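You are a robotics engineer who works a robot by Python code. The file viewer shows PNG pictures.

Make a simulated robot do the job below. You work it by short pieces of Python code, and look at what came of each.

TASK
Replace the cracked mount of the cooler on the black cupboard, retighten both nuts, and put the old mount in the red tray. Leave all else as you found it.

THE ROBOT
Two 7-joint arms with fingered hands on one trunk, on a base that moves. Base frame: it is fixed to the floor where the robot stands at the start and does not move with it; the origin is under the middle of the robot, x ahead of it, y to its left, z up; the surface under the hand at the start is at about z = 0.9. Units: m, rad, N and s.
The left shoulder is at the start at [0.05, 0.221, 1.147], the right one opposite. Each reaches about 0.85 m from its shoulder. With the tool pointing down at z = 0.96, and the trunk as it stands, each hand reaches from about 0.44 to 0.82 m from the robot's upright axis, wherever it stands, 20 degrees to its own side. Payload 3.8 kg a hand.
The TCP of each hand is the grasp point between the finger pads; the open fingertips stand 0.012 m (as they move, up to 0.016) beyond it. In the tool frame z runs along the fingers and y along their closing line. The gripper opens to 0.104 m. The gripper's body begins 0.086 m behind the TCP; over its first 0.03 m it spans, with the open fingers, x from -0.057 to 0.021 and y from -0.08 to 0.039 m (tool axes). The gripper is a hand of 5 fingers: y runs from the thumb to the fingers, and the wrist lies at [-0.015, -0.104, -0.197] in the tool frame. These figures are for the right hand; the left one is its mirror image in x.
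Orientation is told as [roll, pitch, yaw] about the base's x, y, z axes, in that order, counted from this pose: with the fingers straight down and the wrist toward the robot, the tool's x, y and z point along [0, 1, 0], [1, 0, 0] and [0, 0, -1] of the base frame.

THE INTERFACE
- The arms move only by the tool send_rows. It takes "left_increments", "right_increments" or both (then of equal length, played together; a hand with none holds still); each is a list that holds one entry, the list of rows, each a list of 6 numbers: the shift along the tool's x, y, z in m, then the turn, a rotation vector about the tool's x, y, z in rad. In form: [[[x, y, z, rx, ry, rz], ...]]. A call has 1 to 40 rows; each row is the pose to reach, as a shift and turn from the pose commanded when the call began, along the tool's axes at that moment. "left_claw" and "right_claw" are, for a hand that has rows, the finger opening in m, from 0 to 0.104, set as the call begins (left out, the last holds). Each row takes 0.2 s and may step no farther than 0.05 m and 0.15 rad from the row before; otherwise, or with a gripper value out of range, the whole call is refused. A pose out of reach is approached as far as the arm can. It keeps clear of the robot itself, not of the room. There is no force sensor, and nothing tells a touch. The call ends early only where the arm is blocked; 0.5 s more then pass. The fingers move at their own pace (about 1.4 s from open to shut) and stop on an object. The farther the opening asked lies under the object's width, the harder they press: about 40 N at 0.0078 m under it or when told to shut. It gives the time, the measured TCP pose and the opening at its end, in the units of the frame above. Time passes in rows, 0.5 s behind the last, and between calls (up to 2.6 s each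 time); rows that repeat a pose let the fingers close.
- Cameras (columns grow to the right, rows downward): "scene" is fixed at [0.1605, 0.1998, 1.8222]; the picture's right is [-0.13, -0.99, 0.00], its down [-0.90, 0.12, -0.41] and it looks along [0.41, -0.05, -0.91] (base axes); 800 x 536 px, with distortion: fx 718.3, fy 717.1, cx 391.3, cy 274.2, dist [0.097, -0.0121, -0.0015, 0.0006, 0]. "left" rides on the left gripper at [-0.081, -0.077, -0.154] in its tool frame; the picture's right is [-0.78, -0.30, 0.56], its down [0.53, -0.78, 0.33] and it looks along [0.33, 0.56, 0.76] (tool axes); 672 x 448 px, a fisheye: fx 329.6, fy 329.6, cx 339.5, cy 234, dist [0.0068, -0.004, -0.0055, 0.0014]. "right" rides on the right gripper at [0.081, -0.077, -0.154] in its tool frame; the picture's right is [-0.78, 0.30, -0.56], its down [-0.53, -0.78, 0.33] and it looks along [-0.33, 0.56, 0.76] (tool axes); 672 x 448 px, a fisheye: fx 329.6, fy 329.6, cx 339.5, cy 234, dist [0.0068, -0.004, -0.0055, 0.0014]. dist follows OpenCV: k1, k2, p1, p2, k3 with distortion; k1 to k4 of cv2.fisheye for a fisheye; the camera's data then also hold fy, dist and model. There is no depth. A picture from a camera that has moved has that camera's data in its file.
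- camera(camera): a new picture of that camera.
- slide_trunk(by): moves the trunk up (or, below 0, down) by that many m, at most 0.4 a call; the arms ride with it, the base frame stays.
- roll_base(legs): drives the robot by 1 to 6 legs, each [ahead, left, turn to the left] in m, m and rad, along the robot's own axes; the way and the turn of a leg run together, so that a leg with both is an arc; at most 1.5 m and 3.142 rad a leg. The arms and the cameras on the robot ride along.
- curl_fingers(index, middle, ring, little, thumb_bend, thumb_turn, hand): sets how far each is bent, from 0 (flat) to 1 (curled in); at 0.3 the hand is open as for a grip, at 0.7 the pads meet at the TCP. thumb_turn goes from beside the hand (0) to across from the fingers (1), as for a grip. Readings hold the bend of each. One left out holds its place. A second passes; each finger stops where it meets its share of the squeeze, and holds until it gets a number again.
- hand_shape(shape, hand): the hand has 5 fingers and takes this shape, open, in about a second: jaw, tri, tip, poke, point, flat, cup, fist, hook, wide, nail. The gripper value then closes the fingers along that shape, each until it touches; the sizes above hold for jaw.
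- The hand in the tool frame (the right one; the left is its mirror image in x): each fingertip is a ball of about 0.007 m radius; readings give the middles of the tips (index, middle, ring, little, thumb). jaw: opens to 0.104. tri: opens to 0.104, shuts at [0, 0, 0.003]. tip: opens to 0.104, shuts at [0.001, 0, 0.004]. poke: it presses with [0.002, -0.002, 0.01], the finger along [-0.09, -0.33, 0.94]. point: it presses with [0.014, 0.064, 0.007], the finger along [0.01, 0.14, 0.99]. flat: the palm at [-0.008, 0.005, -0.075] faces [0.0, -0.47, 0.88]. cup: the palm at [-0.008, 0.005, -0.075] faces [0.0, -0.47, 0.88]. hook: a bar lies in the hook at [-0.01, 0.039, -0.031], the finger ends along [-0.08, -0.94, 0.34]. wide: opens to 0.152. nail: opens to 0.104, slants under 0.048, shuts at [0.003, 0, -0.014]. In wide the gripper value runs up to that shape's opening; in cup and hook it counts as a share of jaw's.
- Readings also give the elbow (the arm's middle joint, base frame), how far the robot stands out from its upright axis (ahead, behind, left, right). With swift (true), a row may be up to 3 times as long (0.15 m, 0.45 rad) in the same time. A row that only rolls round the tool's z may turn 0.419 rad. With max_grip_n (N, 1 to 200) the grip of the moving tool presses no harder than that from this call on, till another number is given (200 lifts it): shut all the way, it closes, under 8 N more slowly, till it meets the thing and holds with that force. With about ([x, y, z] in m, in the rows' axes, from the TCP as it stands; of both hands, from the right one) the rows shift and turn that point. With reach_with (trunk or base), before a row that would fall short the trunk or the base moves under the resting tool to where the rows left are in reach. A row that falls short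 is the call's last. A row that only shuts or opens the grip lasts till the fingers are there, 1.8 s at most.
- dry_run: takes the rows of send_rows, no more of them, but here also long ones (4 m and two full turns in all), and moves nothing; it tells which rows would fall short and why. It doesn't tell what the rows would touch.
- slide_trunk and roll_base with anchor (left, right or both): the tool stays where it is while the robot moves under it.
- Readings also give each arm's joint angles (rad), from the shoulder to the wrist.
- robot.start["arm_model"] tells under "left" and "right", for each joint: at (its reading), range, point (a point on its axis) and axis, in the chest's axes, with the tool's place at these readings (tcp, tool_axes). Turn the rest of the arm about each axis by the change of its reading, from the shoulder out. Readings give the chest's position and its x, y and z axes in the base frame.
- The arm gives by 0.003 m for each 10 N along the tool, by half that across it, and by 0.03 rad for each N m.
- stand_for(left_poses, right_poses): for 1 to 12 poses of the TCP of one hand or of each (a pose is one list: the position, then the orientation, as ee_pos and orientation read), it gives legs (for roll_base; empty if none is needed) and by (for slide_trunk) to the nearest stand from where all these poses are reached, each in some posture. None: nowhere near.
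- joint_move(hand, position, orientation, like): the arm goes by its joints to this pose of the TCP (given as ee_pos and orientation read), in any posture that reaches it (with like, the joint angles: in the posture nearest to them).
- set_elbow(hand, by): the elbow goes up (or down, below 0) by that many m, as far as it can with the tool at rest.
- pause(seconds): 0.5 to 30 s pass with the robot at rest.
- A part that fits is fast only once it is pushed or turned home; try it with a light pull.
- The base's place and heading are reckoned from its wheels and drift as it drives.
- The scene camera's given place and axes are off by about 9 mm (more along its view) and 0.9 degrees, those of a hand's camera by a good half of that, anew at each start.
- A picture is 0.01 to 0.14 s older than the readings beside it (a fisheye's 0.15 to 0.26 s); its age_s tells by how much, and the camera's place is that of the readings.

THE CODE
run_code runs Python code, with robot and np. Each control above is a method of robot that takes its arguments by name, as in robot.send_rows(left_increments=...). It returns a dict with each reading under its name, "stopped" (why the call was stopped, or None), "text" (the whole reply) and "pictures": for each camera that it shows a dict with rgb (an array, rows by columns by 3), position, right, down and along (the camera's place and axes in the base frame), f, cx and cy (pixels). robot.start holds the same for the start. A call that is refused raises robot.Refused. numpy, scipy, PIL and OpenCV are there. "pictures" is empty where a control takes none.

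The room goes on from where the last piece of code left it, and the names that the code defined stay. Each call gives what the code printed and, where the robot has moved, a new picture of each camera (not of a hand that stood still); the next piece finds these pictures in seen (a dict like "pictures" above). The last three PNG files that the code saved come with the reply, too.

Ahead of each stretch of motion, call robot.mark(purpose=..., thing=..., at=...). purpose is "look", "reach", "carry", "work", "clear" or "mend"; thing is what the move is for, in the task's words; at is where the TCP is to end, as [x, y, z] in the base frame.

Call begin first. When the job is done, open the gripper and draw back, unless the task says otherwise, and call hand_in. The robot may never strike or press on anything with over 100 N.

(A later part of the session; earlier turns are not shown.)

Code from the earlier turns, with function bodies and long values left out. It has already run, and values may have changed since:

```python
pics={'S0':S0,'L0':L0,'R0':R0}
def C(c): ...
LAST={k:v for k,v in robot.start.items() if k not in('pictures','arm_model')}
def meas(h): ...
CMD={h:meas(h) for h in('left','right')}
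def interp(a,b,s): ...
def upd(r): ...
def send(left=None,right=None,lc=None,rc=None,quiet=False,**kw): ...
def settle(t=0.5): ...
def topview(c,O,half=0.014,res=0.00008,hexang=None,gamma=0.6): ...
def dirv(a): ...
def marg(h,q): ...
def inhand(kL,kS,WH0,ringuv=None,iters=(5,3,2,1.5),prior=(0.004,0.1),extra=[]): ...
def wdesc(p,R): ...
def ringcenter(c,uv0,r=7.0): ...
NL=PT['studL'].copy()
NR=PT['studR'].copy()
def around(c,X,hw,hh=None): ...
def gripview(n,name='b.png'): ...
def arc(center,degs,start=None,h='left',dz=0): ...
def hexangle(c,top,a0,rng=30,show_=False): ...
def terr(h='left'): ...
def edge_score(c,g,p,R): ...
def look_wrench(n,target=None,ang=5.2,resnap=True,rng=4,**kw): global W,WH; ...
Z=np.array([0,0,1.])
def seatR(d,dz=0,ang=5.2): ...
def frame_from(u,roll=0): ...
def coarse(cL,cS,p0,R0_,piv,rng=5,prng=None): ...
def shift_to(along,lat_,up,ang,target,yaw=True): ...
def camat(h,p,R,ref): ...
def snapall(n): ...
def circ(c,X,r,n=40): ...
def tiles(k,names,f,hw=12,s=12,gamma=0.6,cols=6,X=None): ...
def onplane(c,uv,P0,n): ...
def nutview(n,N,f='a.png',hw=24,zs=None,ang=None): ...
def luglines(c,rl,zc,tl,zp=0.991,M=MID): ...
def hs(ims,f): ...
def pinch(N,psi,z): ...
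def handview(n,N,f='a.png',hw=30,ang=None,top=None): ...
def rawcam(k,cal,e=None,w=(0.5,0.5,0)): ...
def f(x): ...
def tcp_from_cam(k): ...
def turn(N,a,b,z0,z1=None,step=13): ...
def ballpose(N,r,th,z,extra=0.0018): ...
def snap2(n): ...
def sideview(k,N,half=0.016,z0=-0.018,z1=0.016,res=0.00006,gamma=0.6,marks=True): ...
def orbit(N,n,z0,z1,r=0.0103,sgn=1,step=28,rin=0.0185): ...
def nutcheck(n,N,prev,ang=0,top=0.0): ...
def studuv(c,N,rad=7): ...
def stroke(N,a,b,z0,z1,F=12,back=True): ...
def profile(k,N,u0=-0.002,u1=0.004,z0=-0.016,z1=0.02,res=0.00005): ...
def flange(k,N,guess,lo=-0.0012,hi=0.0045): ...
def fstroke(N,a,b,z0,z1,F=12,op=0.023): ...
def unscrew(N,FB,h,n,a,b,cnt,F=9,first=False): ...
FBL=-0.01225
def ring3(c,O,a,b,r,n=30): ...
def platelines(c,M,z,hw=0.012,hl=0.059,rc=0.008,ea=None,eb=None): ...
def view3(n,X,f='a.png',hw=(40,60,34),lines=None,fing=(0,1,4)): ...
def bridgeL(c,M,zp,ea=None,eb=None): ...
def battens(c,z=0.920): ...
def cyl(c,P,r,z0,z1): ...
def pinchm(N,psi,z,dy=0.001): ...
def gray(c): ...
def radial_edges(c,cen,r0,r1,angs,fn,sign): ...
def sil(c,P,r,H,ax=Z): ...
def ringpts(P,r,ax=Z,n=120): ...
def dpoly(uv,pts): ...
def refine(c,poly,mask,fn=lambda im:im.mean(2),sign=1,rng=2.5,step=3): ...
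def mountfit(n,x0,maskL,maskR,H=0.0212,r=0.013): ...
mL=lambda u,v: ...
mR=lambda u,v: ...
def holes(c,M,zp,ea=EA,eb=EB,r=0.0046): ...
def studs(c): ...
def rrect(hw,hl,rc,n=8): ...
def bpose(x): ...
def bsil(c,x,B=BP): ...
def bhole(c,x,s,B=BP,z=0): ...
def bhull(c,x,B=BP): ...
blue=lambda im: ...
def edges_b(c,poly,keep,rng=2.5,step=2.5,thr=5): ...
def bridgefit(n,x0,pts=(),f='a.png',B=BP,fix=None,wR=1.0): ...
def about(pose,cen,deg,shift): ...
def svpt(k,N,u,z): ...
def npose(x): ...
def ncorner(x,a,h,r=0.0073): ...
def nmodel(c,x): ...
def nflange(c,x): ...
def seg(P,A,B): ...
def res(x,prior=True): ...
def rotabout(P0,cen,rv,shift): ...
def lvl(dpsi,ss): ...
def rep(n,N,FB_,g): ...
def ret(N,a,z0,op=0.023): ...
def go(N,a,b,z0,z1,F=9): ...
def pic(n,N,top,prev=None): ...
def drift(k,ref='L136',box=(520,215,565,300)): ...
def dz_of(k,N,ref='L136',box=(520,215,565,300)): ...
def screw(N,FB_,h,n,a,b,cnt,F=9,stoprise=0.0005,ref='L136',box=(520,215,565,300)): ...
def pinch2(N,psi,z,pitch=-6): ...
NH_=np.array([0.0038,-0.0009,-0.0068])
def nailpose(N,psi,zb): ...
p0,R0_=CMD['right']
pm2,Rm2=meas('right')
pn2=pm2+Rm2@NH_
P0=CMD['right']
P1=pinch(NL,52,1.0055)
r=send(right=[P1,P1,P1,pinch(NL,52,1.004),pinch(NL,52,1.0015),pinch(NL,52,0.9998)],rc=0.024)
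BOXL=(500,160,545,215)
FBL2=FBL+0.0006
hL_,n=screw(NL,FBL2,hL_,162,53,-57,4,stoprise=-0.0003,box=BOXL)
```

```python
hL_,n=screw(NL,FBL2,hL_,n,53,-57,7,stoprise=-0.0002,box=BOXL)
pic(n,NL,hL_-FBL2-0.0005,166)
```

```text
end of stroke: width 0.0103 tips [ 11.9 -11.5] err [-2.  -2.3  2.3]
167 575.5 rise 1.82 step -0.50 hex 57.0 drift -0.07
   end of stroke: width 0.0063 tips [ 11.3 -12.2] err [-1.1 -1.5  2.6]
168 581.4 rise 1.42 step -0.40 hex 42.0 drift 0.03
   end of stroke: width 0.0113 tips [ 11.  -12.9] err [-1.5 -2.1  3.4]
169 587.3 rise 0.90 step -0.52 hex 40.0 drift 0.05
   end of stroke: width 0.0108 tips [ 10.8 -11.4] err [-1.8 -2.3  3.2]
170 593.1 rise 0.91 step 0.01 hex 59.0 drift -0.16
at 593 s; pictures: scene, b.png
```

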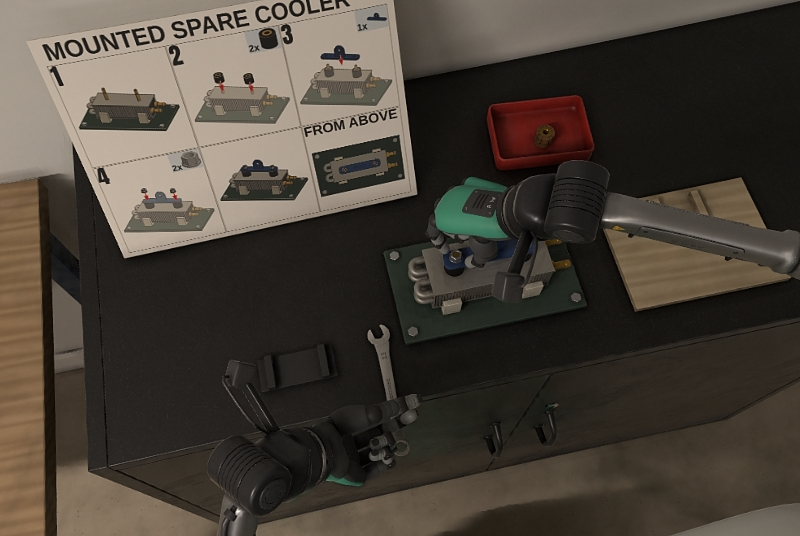

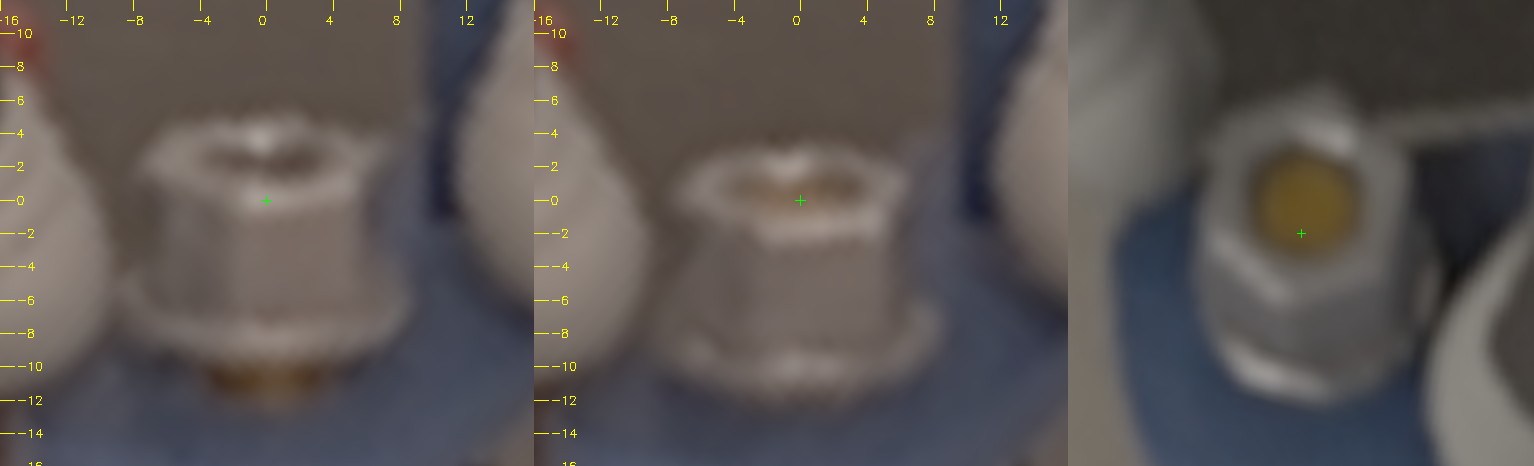

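```python
hL_=FBL2+0.0007
hL_,n=screw(NL,FBL2,hL_,n,53,-57,3,stoprise=-0.0003,box=BOXL)
pic(n,NL,hL_-FBL2-0.0005,170)
```

```text
end of stroke: width 0.0088 tips [  9.9 -11.9] err [-1.7 -2.7  3.5]
171 599.2 rise 0.46 step -0.24 hex 54.0 drift -0.16
   end of stroke: width 0.0127 tips [ 12.3 -11.7] err [-2.2 -2.4  0.7]
172 604.8 rise 0.18 step -0.28 hex 51.0 drift -0.13
   end of stroke: width 0.0117 tips [ 11.6 -12.3] err [-2.2 -3.1  2.4]
173 610.7 rise -0.26 step -0.44 hex 45.0 drift -0.04
at 611 s; pictures: scene, b.png
```

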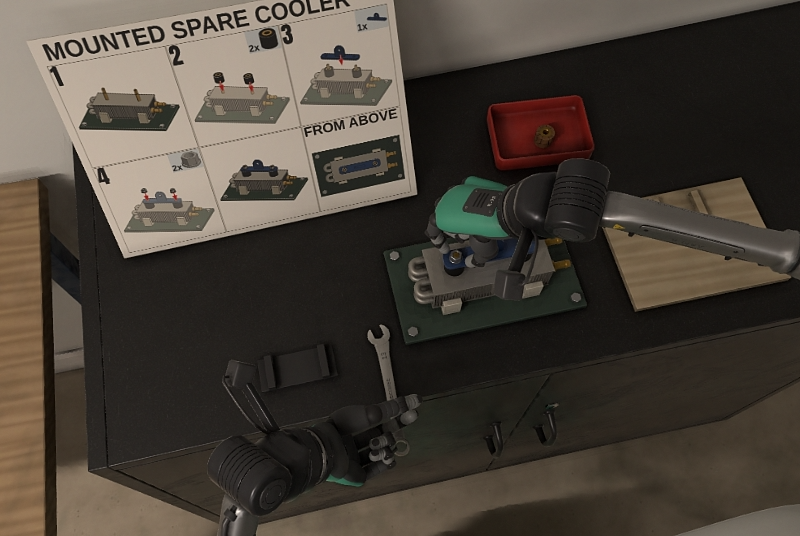

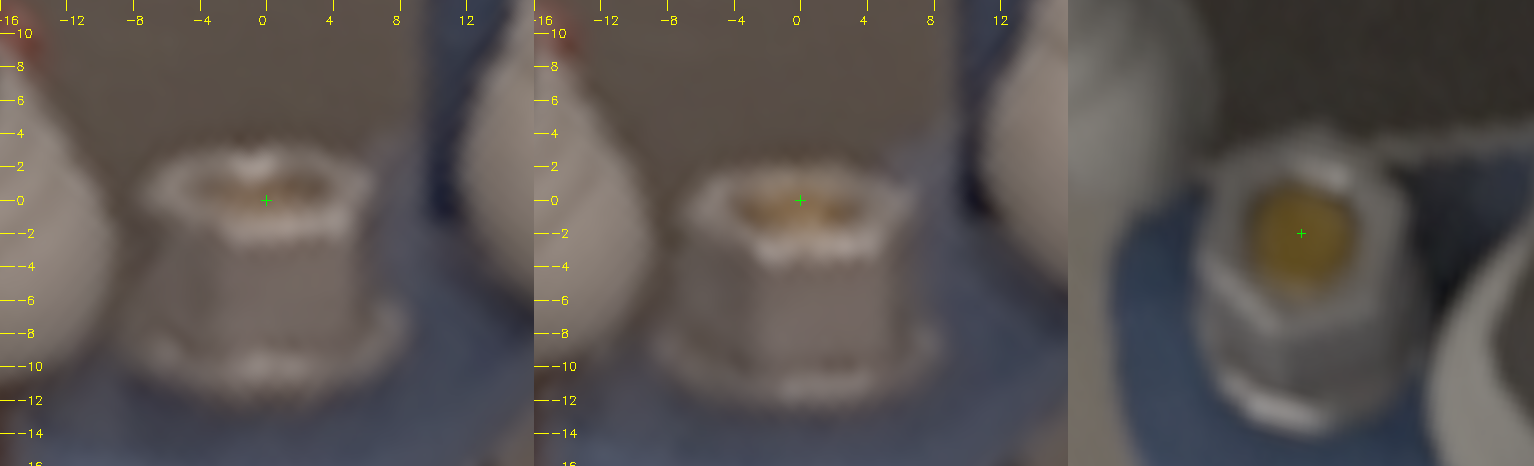

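```python
r=go(NL,53,-57,0.9982,0.9982,8);print(r['right_grip_width'],np.round(np.array(r['right_fingertips'])[[0,4]],4),np.round((meas('right')[0]-CMD['right'][0])*1e3,1),np.round(np.degrees(r['right_orientation']),1))
snap2(174)
hs([topview(C(f'R{k}'),NL,half=0.021,res=0.00007) for k in(174,)]+[sideview('L174',NL,half=0.018,z0=-0.016,z1=0.02,res=0.00006)],'b.png')
```

```text
0.0135 [[ 0.0009  0.0135  0.0025]
 [-0.0007 -0.0119  0.0034]] [-2.2 -3.1  2.9] [  0.    0.2 -57.2]
at 614 s; pictures: scene, right, b.png
```

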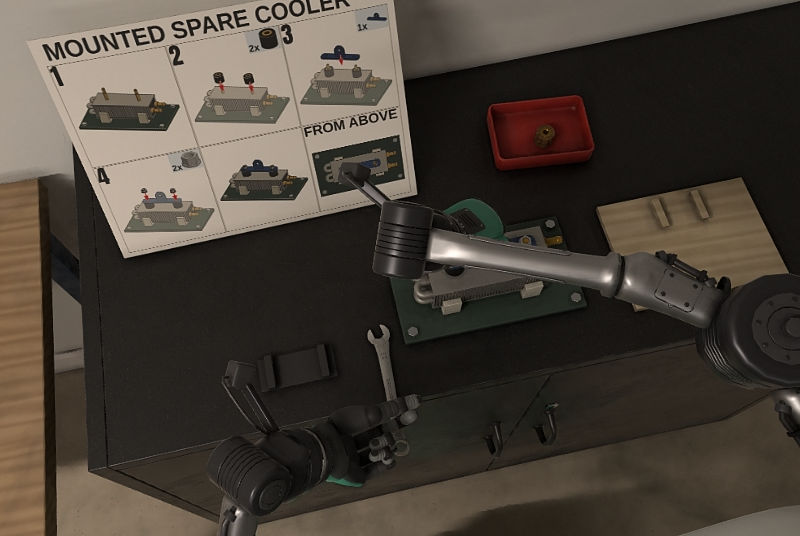

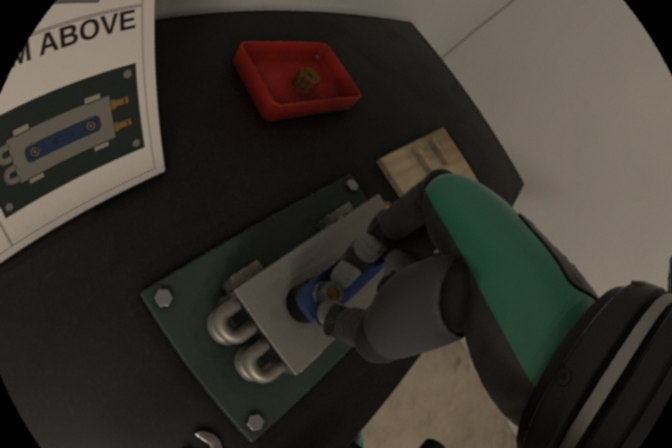

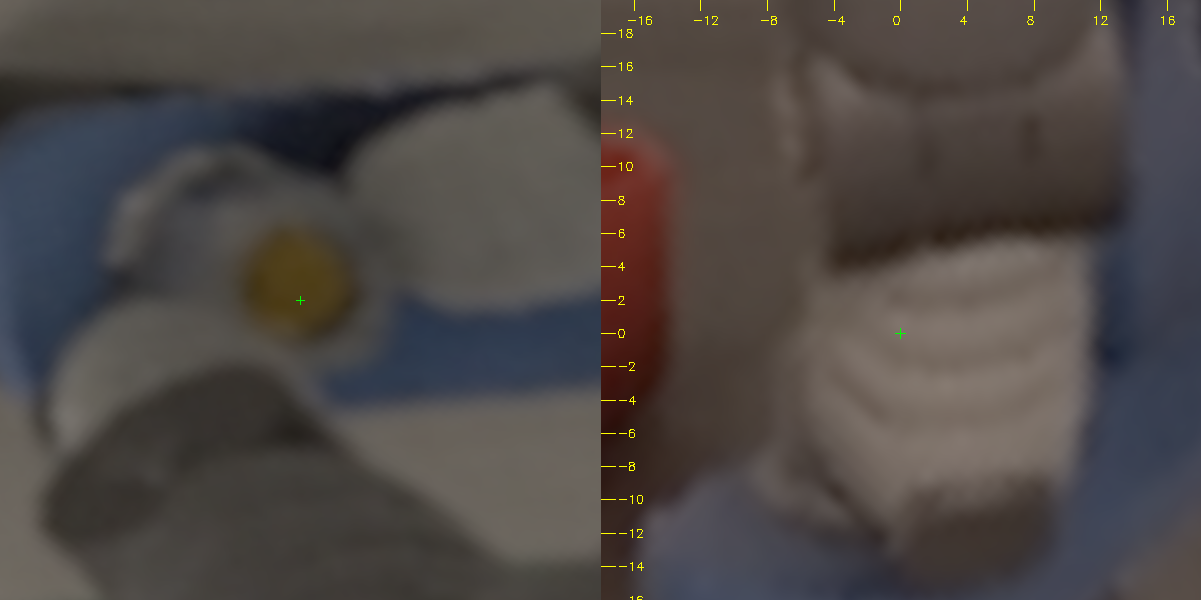

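```python
ret(NL,22,0.9988);snap2(175);dz=dz_of('L175',NL,box=BOXL)
print('rise',(flange('L175',NL,FBL2-0.0004+dz,lo=-0.0012,hi=0.0008)-dz-FBL2)*1e3,dz,'hex',hexangle(C('R175'),NL-0.0005*Z,30))
pic(175,NL,-0.0005,173)
hs([sideview(k,NL,half=0.016,z0=-0.016,z1=0.012,res=0.00006,gamma=0.55) for k in('L88','L175')]+[sideview(k,NR,half=0.016,z0=-0.016,z1=0.012,res=0.00006,gamma=0.55) for k in('L175',)],'a.png')
```

```text
rise -0.4508557238960195 -0.0001491442761038723 hex 45.0
at 616 s; pictures: scene, right, b.png, a.png
```

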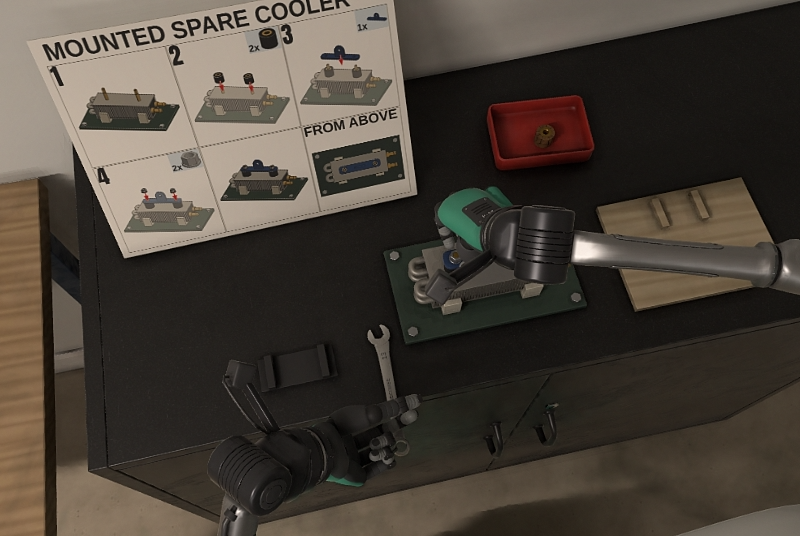

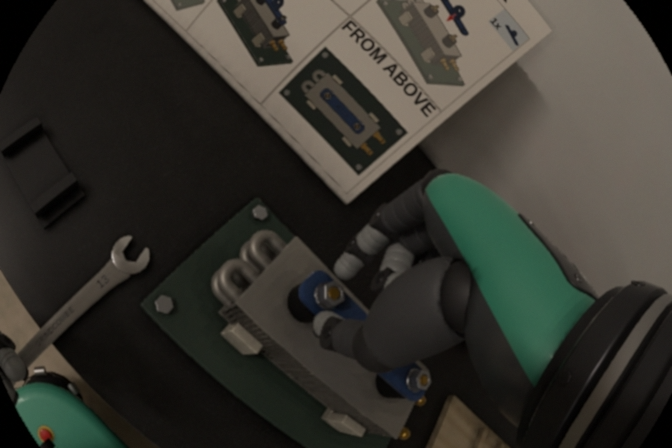

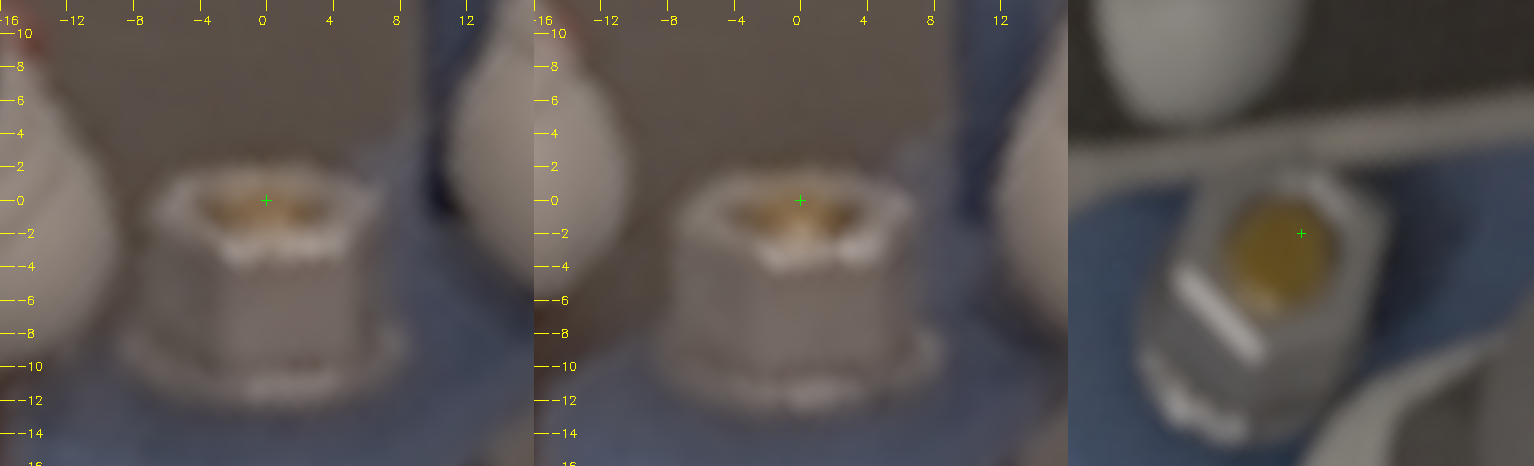

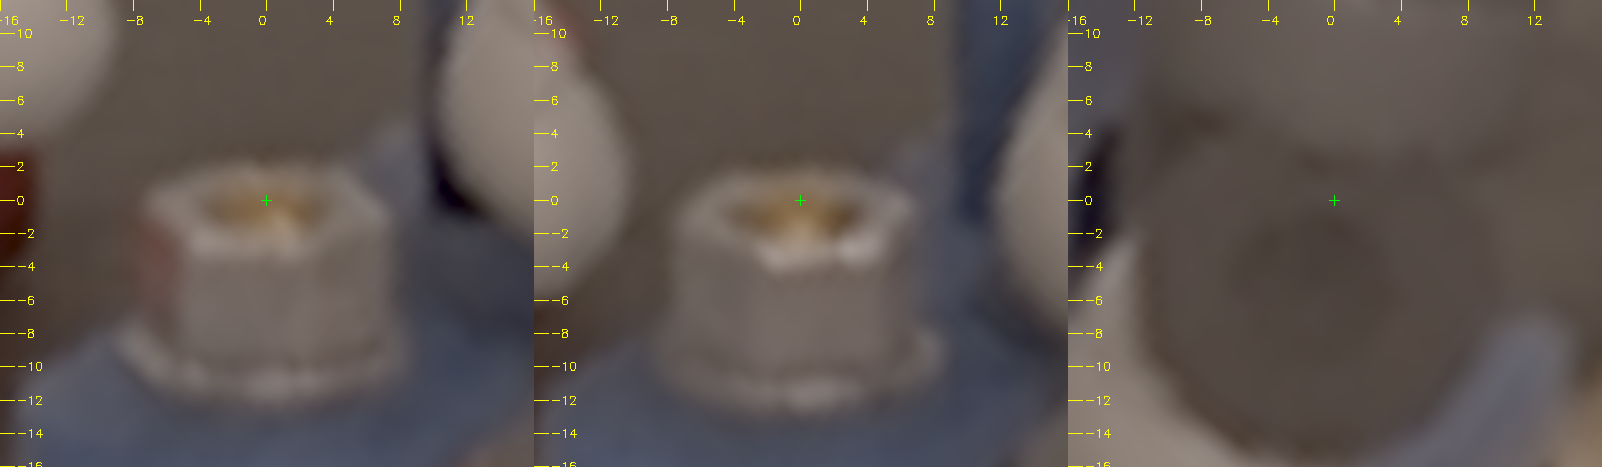

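```python
r=go(NL,22,-30,0.9982,0.9982,8);print(r['right_grip_width'],np.round(np.array(r['right_fingertips'])[[0,4]],4),np.round((meas('right')[0]-CMD['right'][0])*1e3,1),np.round(np.degrees(r['right_orientation']),1))
snap2(176)
hs([topview(C(f'R{k}'),NL,half=0.021,res=0.00007) for k in(175,176)]+[sideview('L176',NL,half=0.018,z0=-0.016,z1=0.02,res=0.00006)],'b.png')
print(hexangle(C('R176'),NL-0.0005*Z,30))
```

```text
0.0132 [[ 0.0014  0.0116  0.0035]
 [ 0.0006 -0.0113  0.0019]] [-2.1 -2.7  1.7] [ -0.1   0.1 -29.9]
14.0
at 619 s; pictures: scene, right, b.png
```

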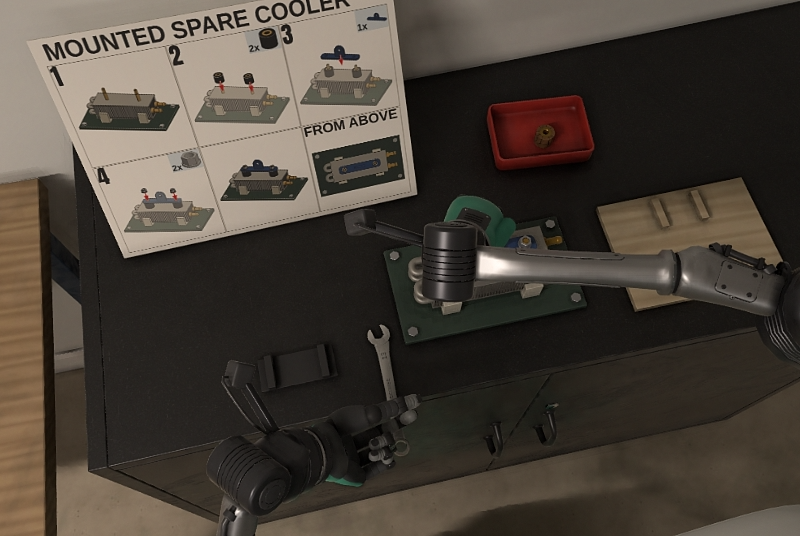

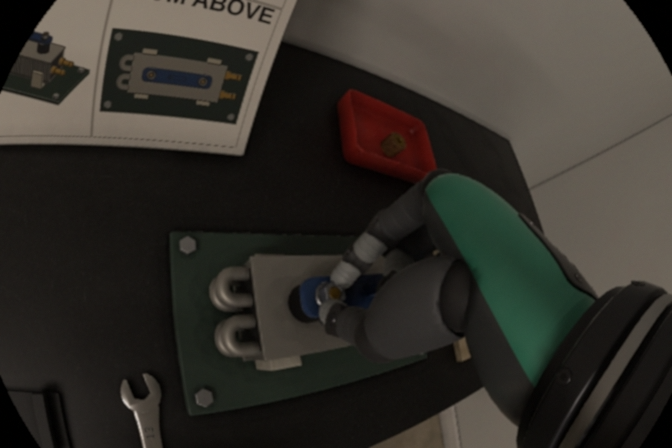

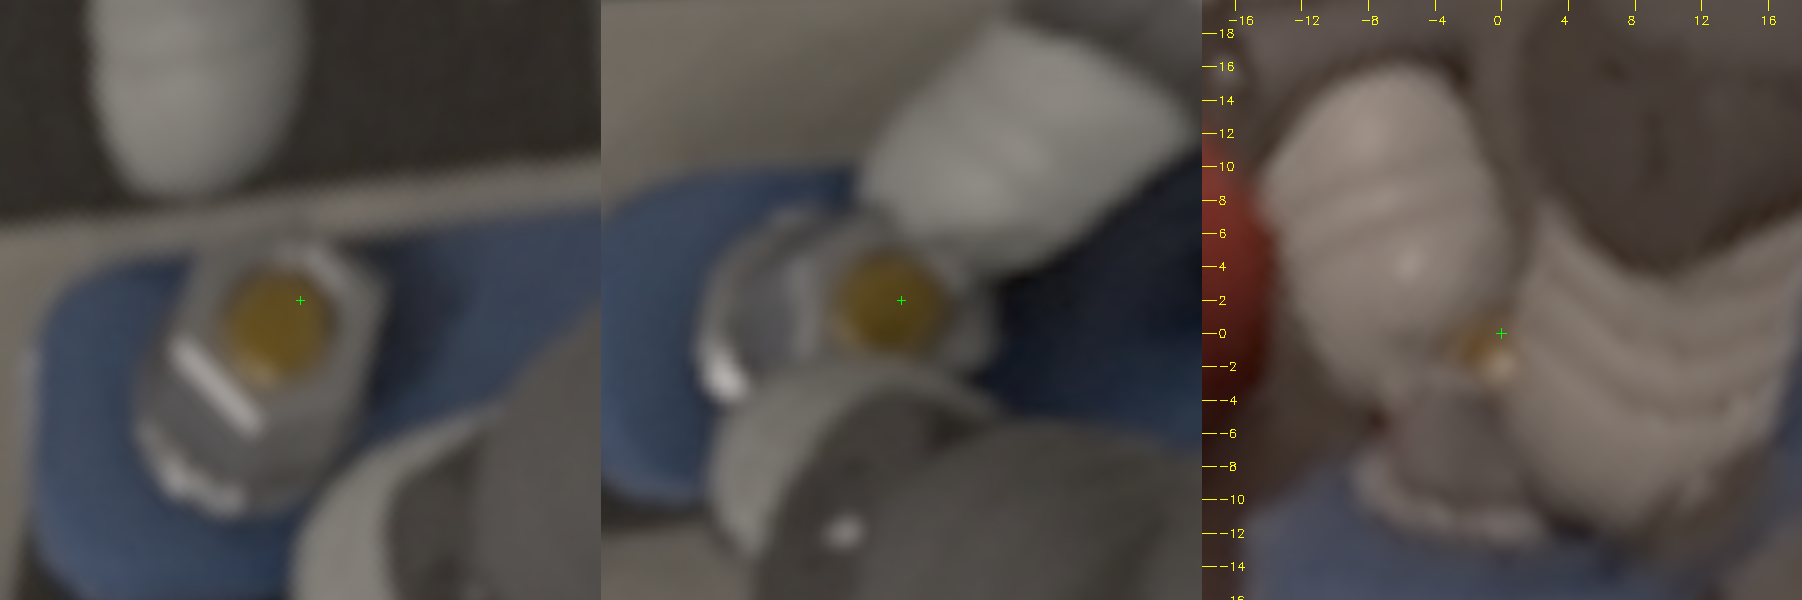

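```python
r=send(right=turn(NL,-30,-57,0.9982,0.9982,step=15),quiet=True);print(r['right_grip_width'],np.round(np.array(r['right_fingertips'])[[0,4]],4),np.round((meas('right')[0]-CMD['right'][0])*1e3,1))
snap2(177)
hs([topview(C(f'R{k}'),NL,half=0.021,res=0.00007) for k in(174,176,177)],'b.png')
```

```text
0.0129 [[ 0.0014  0.0116  0.0035]
 [-0.0002 -0.0116  0.003 ]] [-2.2 -2.3  1.9]
at 620 s; pictures: scene, right, b.png
```

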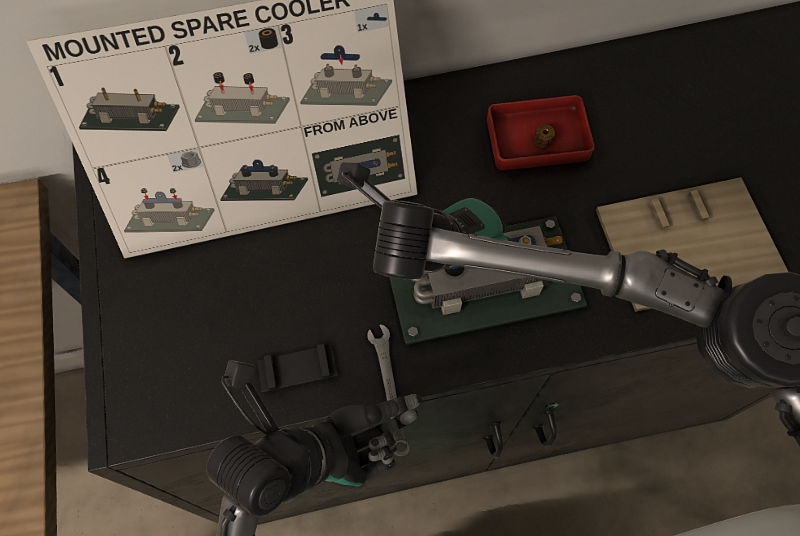

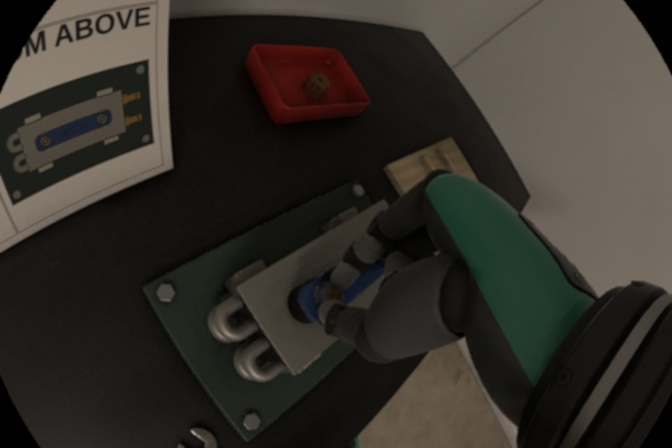

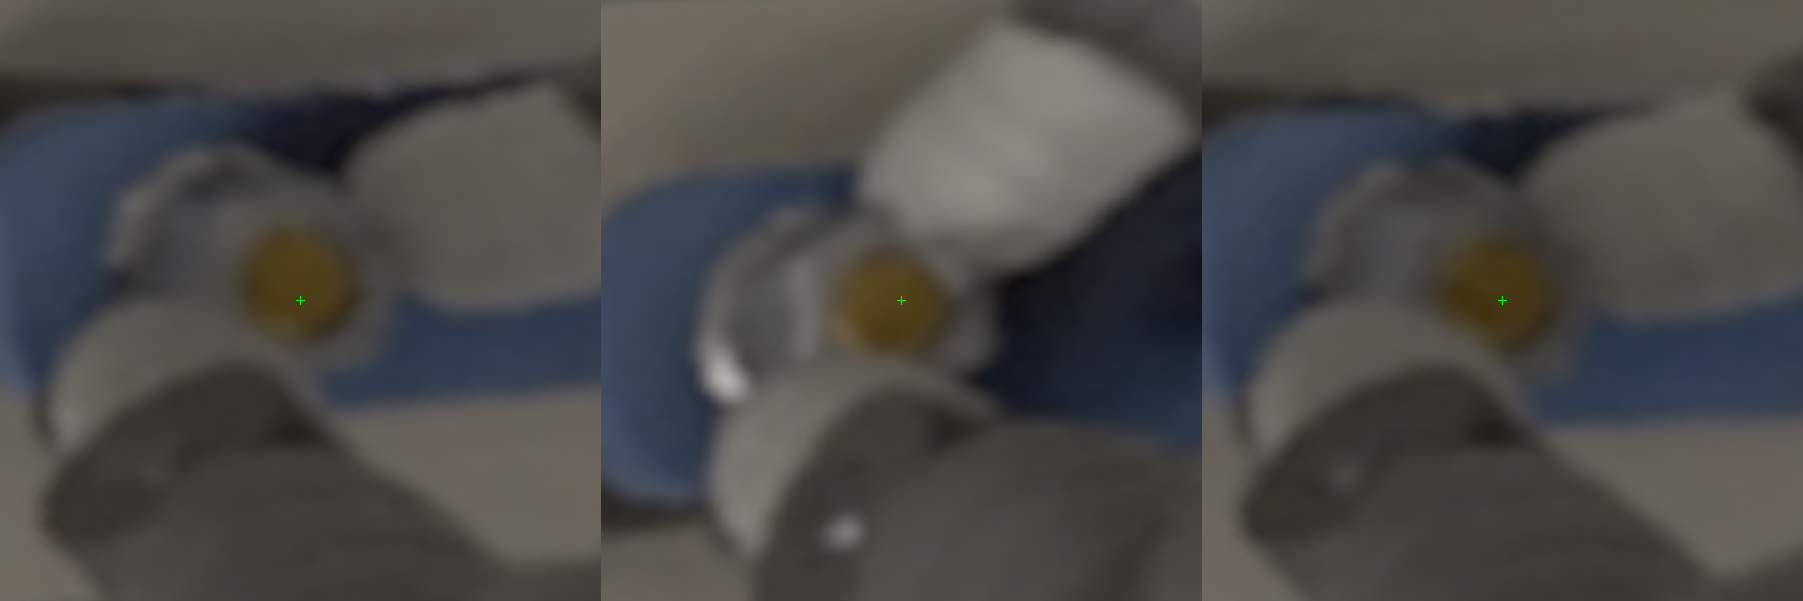

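```python
ret(NL,22,0.9986);snap2(178);dz=dz_of('L178',NL,box=BOXL)
print('rise',(flange('L178',NL,FBL2-0.0006+dz,lo=-0.0012,hi=0.0008)-dz-FBL2)*1e3,dz,'hex',hexangle(C('R178'),NL-0.0005*Z,30))
pic(178,NL,-0.0005,175)
```

```text
rise -0.6564255980011715 -0.00024357440199872886 hex 41.0
at 622 s; pictures: scene, right, b.png
```

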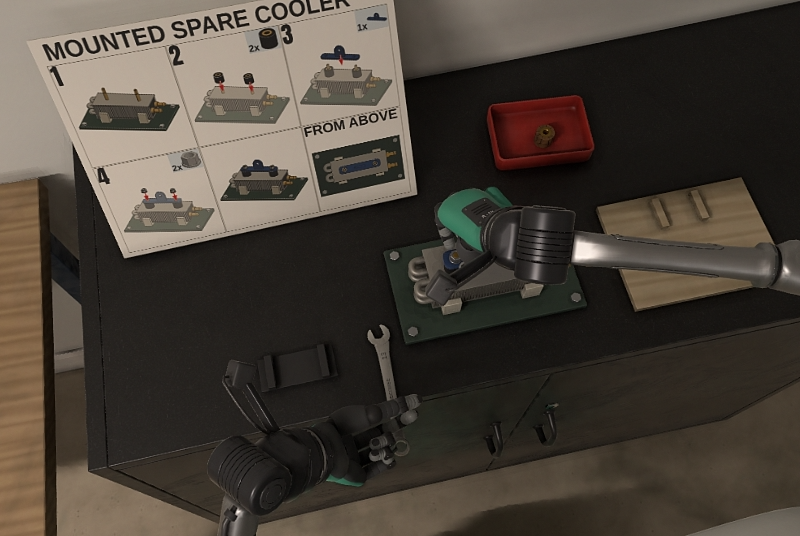

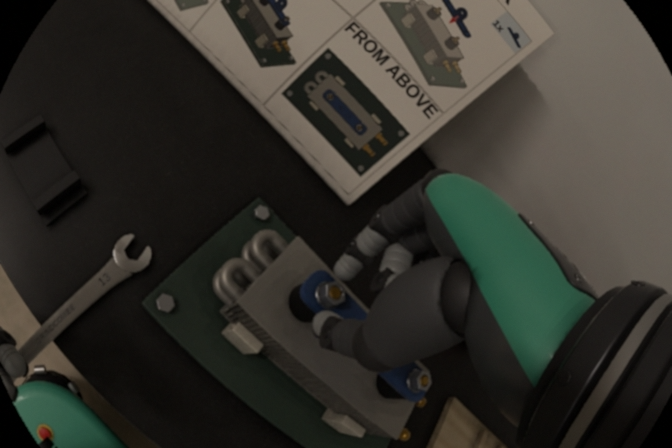

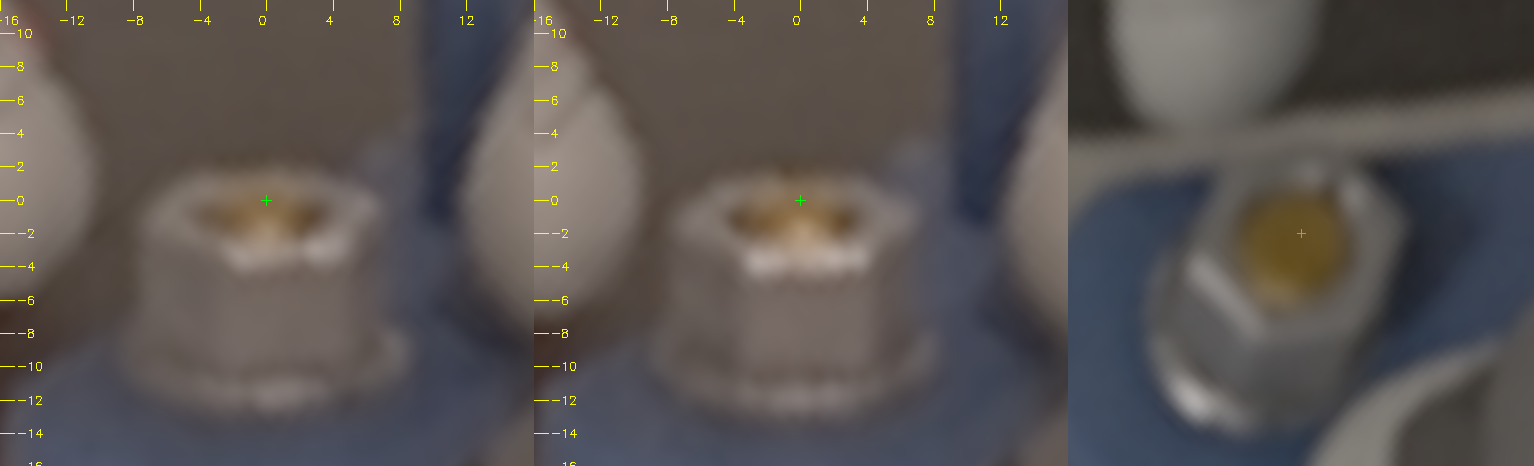

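```python
r=go(NL,22,-30,0.9981,0.9981,8);print(r['right_grip_width'],np.round(np.array(r['right_fingertips'])[[0,4]],4),np.round((meas('right')[0]-CMD['right'][0])*1e3,1),np.round(np.degrees(r['right_orientation']),1))
snap2(179)
hs([topview(C(f'R{k}'),NL,half=0.021,res=0.00007) for k in(176,179)]+[sideview('L179',NL,half=0.018,z0=-0.016,z1=0.02,res=0.00006)],'b.png')
```

```text
0.0101 [[ 0.0008  0.011   0.0041]
 [-0.001  -0.012   0.0028]] [-2.1 -2.5  2.5] [  0.2   0.  -30.1]
at 625 s; pictures: scene, right, b.png
```

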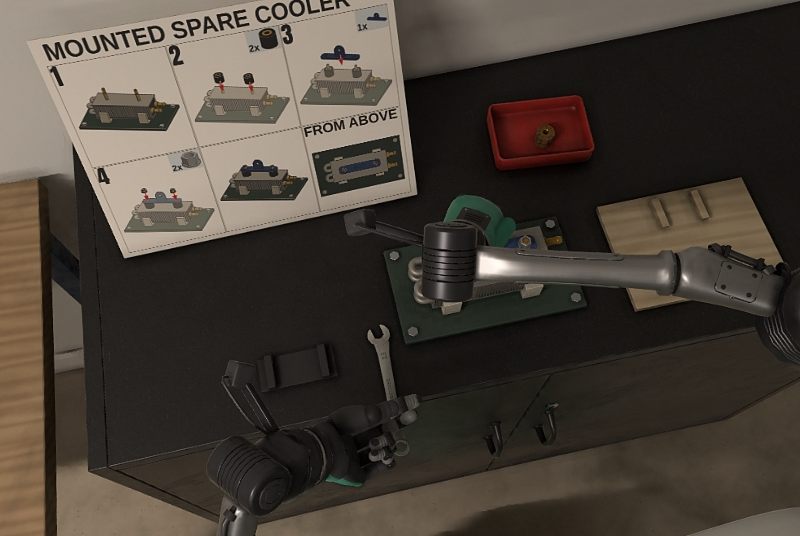

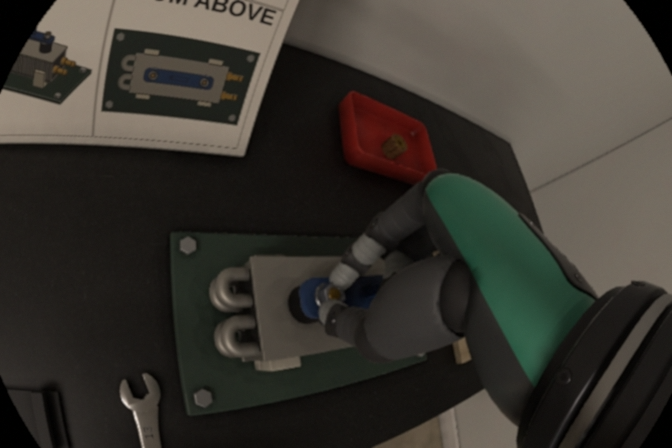

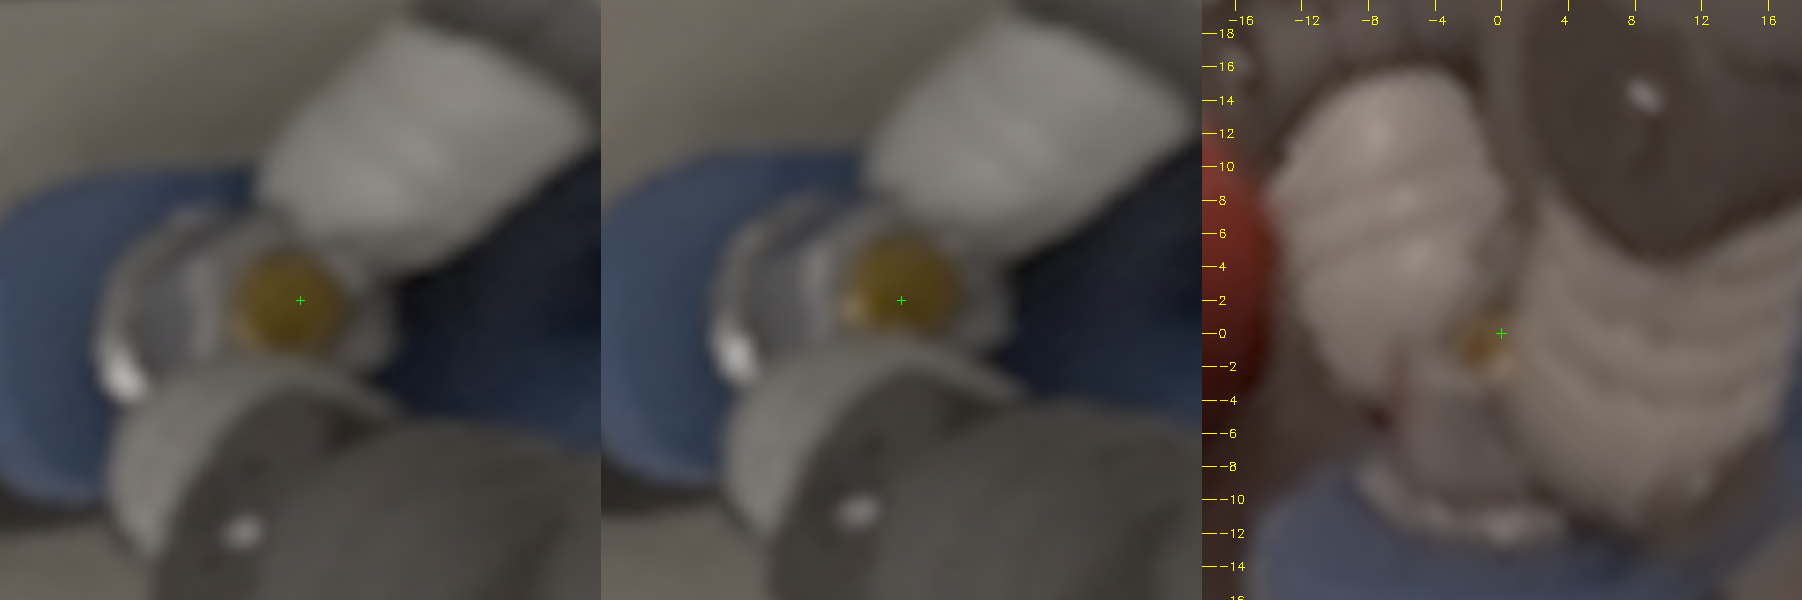

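```python
for k in (71,72,85,86,88,102,130,151,162,166,170,173,175,178):
    try:
        a=dz_of(f'L{k}',NL,'L162',BOXL);b=dz_of(f'L{k}',NL,'L162',(549,240,560,268));print(k,'cooler',round(a*1e3,2),'plate',round(b*1e3,2),'rel',round((b-a)*1e3,2))
    except Exception as e: print(k,'x')
hs([sideview(k,NL,half=0.02,z0=-0.024,z1=0.008,res=0.00006,gamma=0.55) for k in('L71','L85','L178')],'a.png')
print([k for k in pics if k[0]=='L'][:80])
```

```text
71 cooler 0.93 plate 2.95 rel 2.02
72 cooler 0.68 plate 2.02 rel 1.34
85 cooler 0.25 plate 2.44 rel 2.18
86 x
88 cooler 0.21 plate -0.22 rel -0.43
102 cooler 0.28 plate 3.58 rel 3.3
130 cooler -0.07 plate 0.04 rel 0.11
151 cooler -0.06 plate 0.17 rel 0.23
162 cooler 0.0 plate 0.0 rel 0.0
166 cooler -0.03 plate -0.11 rel -0.08
170 cooler -0.14 plate -0.37 rel -0.23
173 cooler -0.03 plate -0.02 rel 0.01
175 cooler -0.15 plate -0.36 rel -0.22
178 cooler -0.26 plate -0.44 rel -0.18
['L0', 'L1', 'L2', 'L3', 'L4', 'L5', 'L6', 'L7', 'L8', 'L9', 'L10', 'L11', 'L12', 'L13', 'L14', 'L15', 'L16', 'L17', 'L18', 'L19', 'L20', 'L21', 'L22', 'L23', 'L27', 'L28', 'L29', 'L30', 'L31', 'L32', 'L33', 'L34', 'L35', 'L36', 'L37', 'L38', 'L39', 'L40', 'L41', 'L42', 'L43', 'L44', 'L45', 'L46', 'L47', 'L48', 'L49', 'L50', 'L51', 'L52', 'L53', 'L54', 'L55', 'L56', 'L57', 'L58', 'L59', 'L60', 'L61', 'L62', 'L63', 'L64', 'L65', 'L66', 'L67', 'L68', 'L69', 'L70', 'L71', 'L72', 'L73', 'L74', 'L75', 'L76', 'L77', 'L78', 'L79', 'L80', 'L81', 'L82']
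at 625 s; pictures: a.png
```

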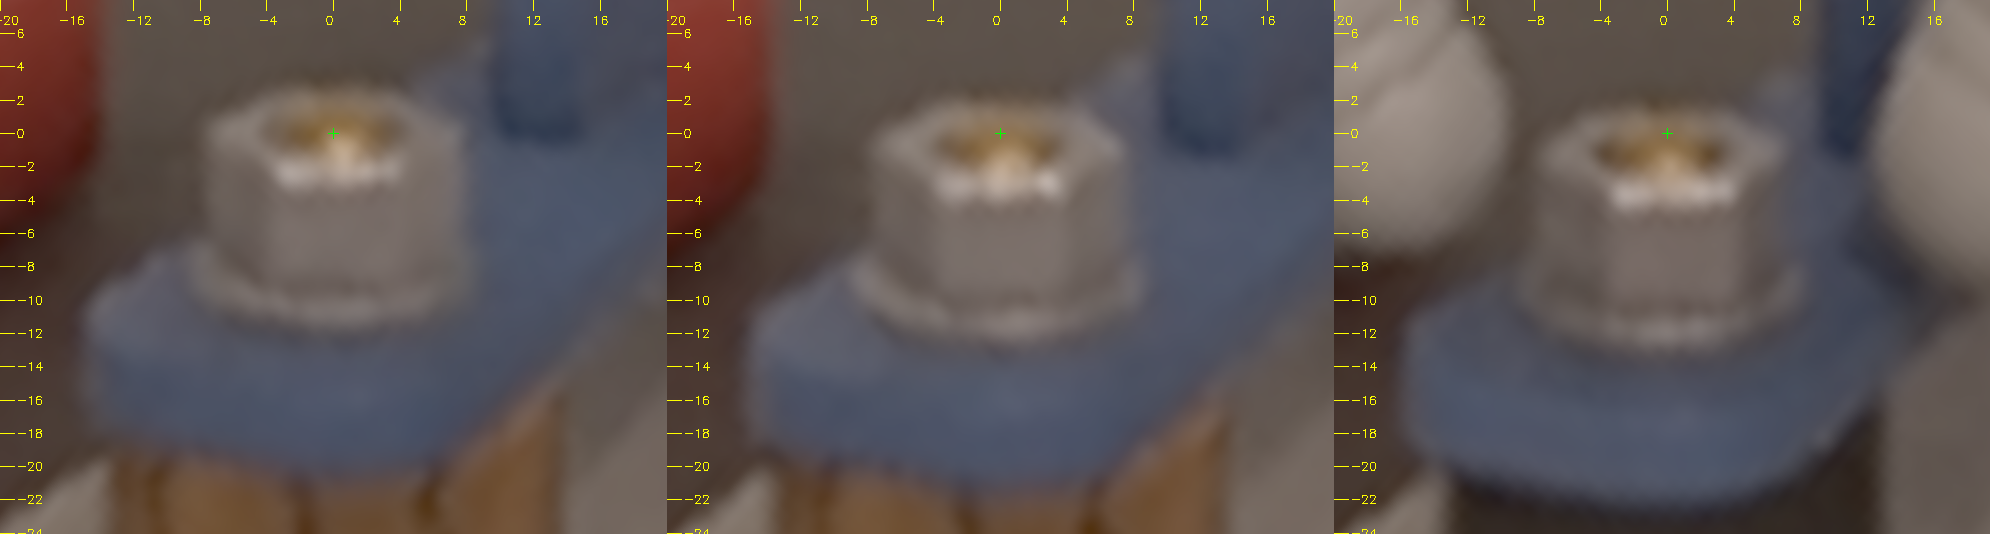

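```python
r=send(right=turn(NL,-30,-57,0.9981,0.9981,step=15),quiet=True);print(r['right_grip_width'],np.round(np.array(r['right_fingertips'])[[0,4]],4),np.round((meas('right')[0]-CMD['right'][0])*1e3,1))
snap2(180)
hs([topview(C(f'R{k}'),NL,half=0.021,res=0.00007) for k in(177,179,180)],'a.png')
ret(NL,22,0.9986);snap2(181);dz=dz_of('L181',NL,box=BOXL)
print('rise',(flange('L181',NL,FBL2-0.0008+dz,lo=-0.0012,hi=0.0008)-dz-FBL2)*1e3,dz,'hex',hexangle(C('R181'),NL-0.0005*Z,30))
pic(181,NL,-0.0005,178)
```

```text
0.0091 [[ 0.0008  0.011   0.0041]
 [-0.001  -0.012   0.0028]] [-2.6 -3.7  2.7]
rise -0.6706395605114226 -0.0005293604394884868 hex 52.0
at 628 s; pictures: scene, right, a.png, b.png
```

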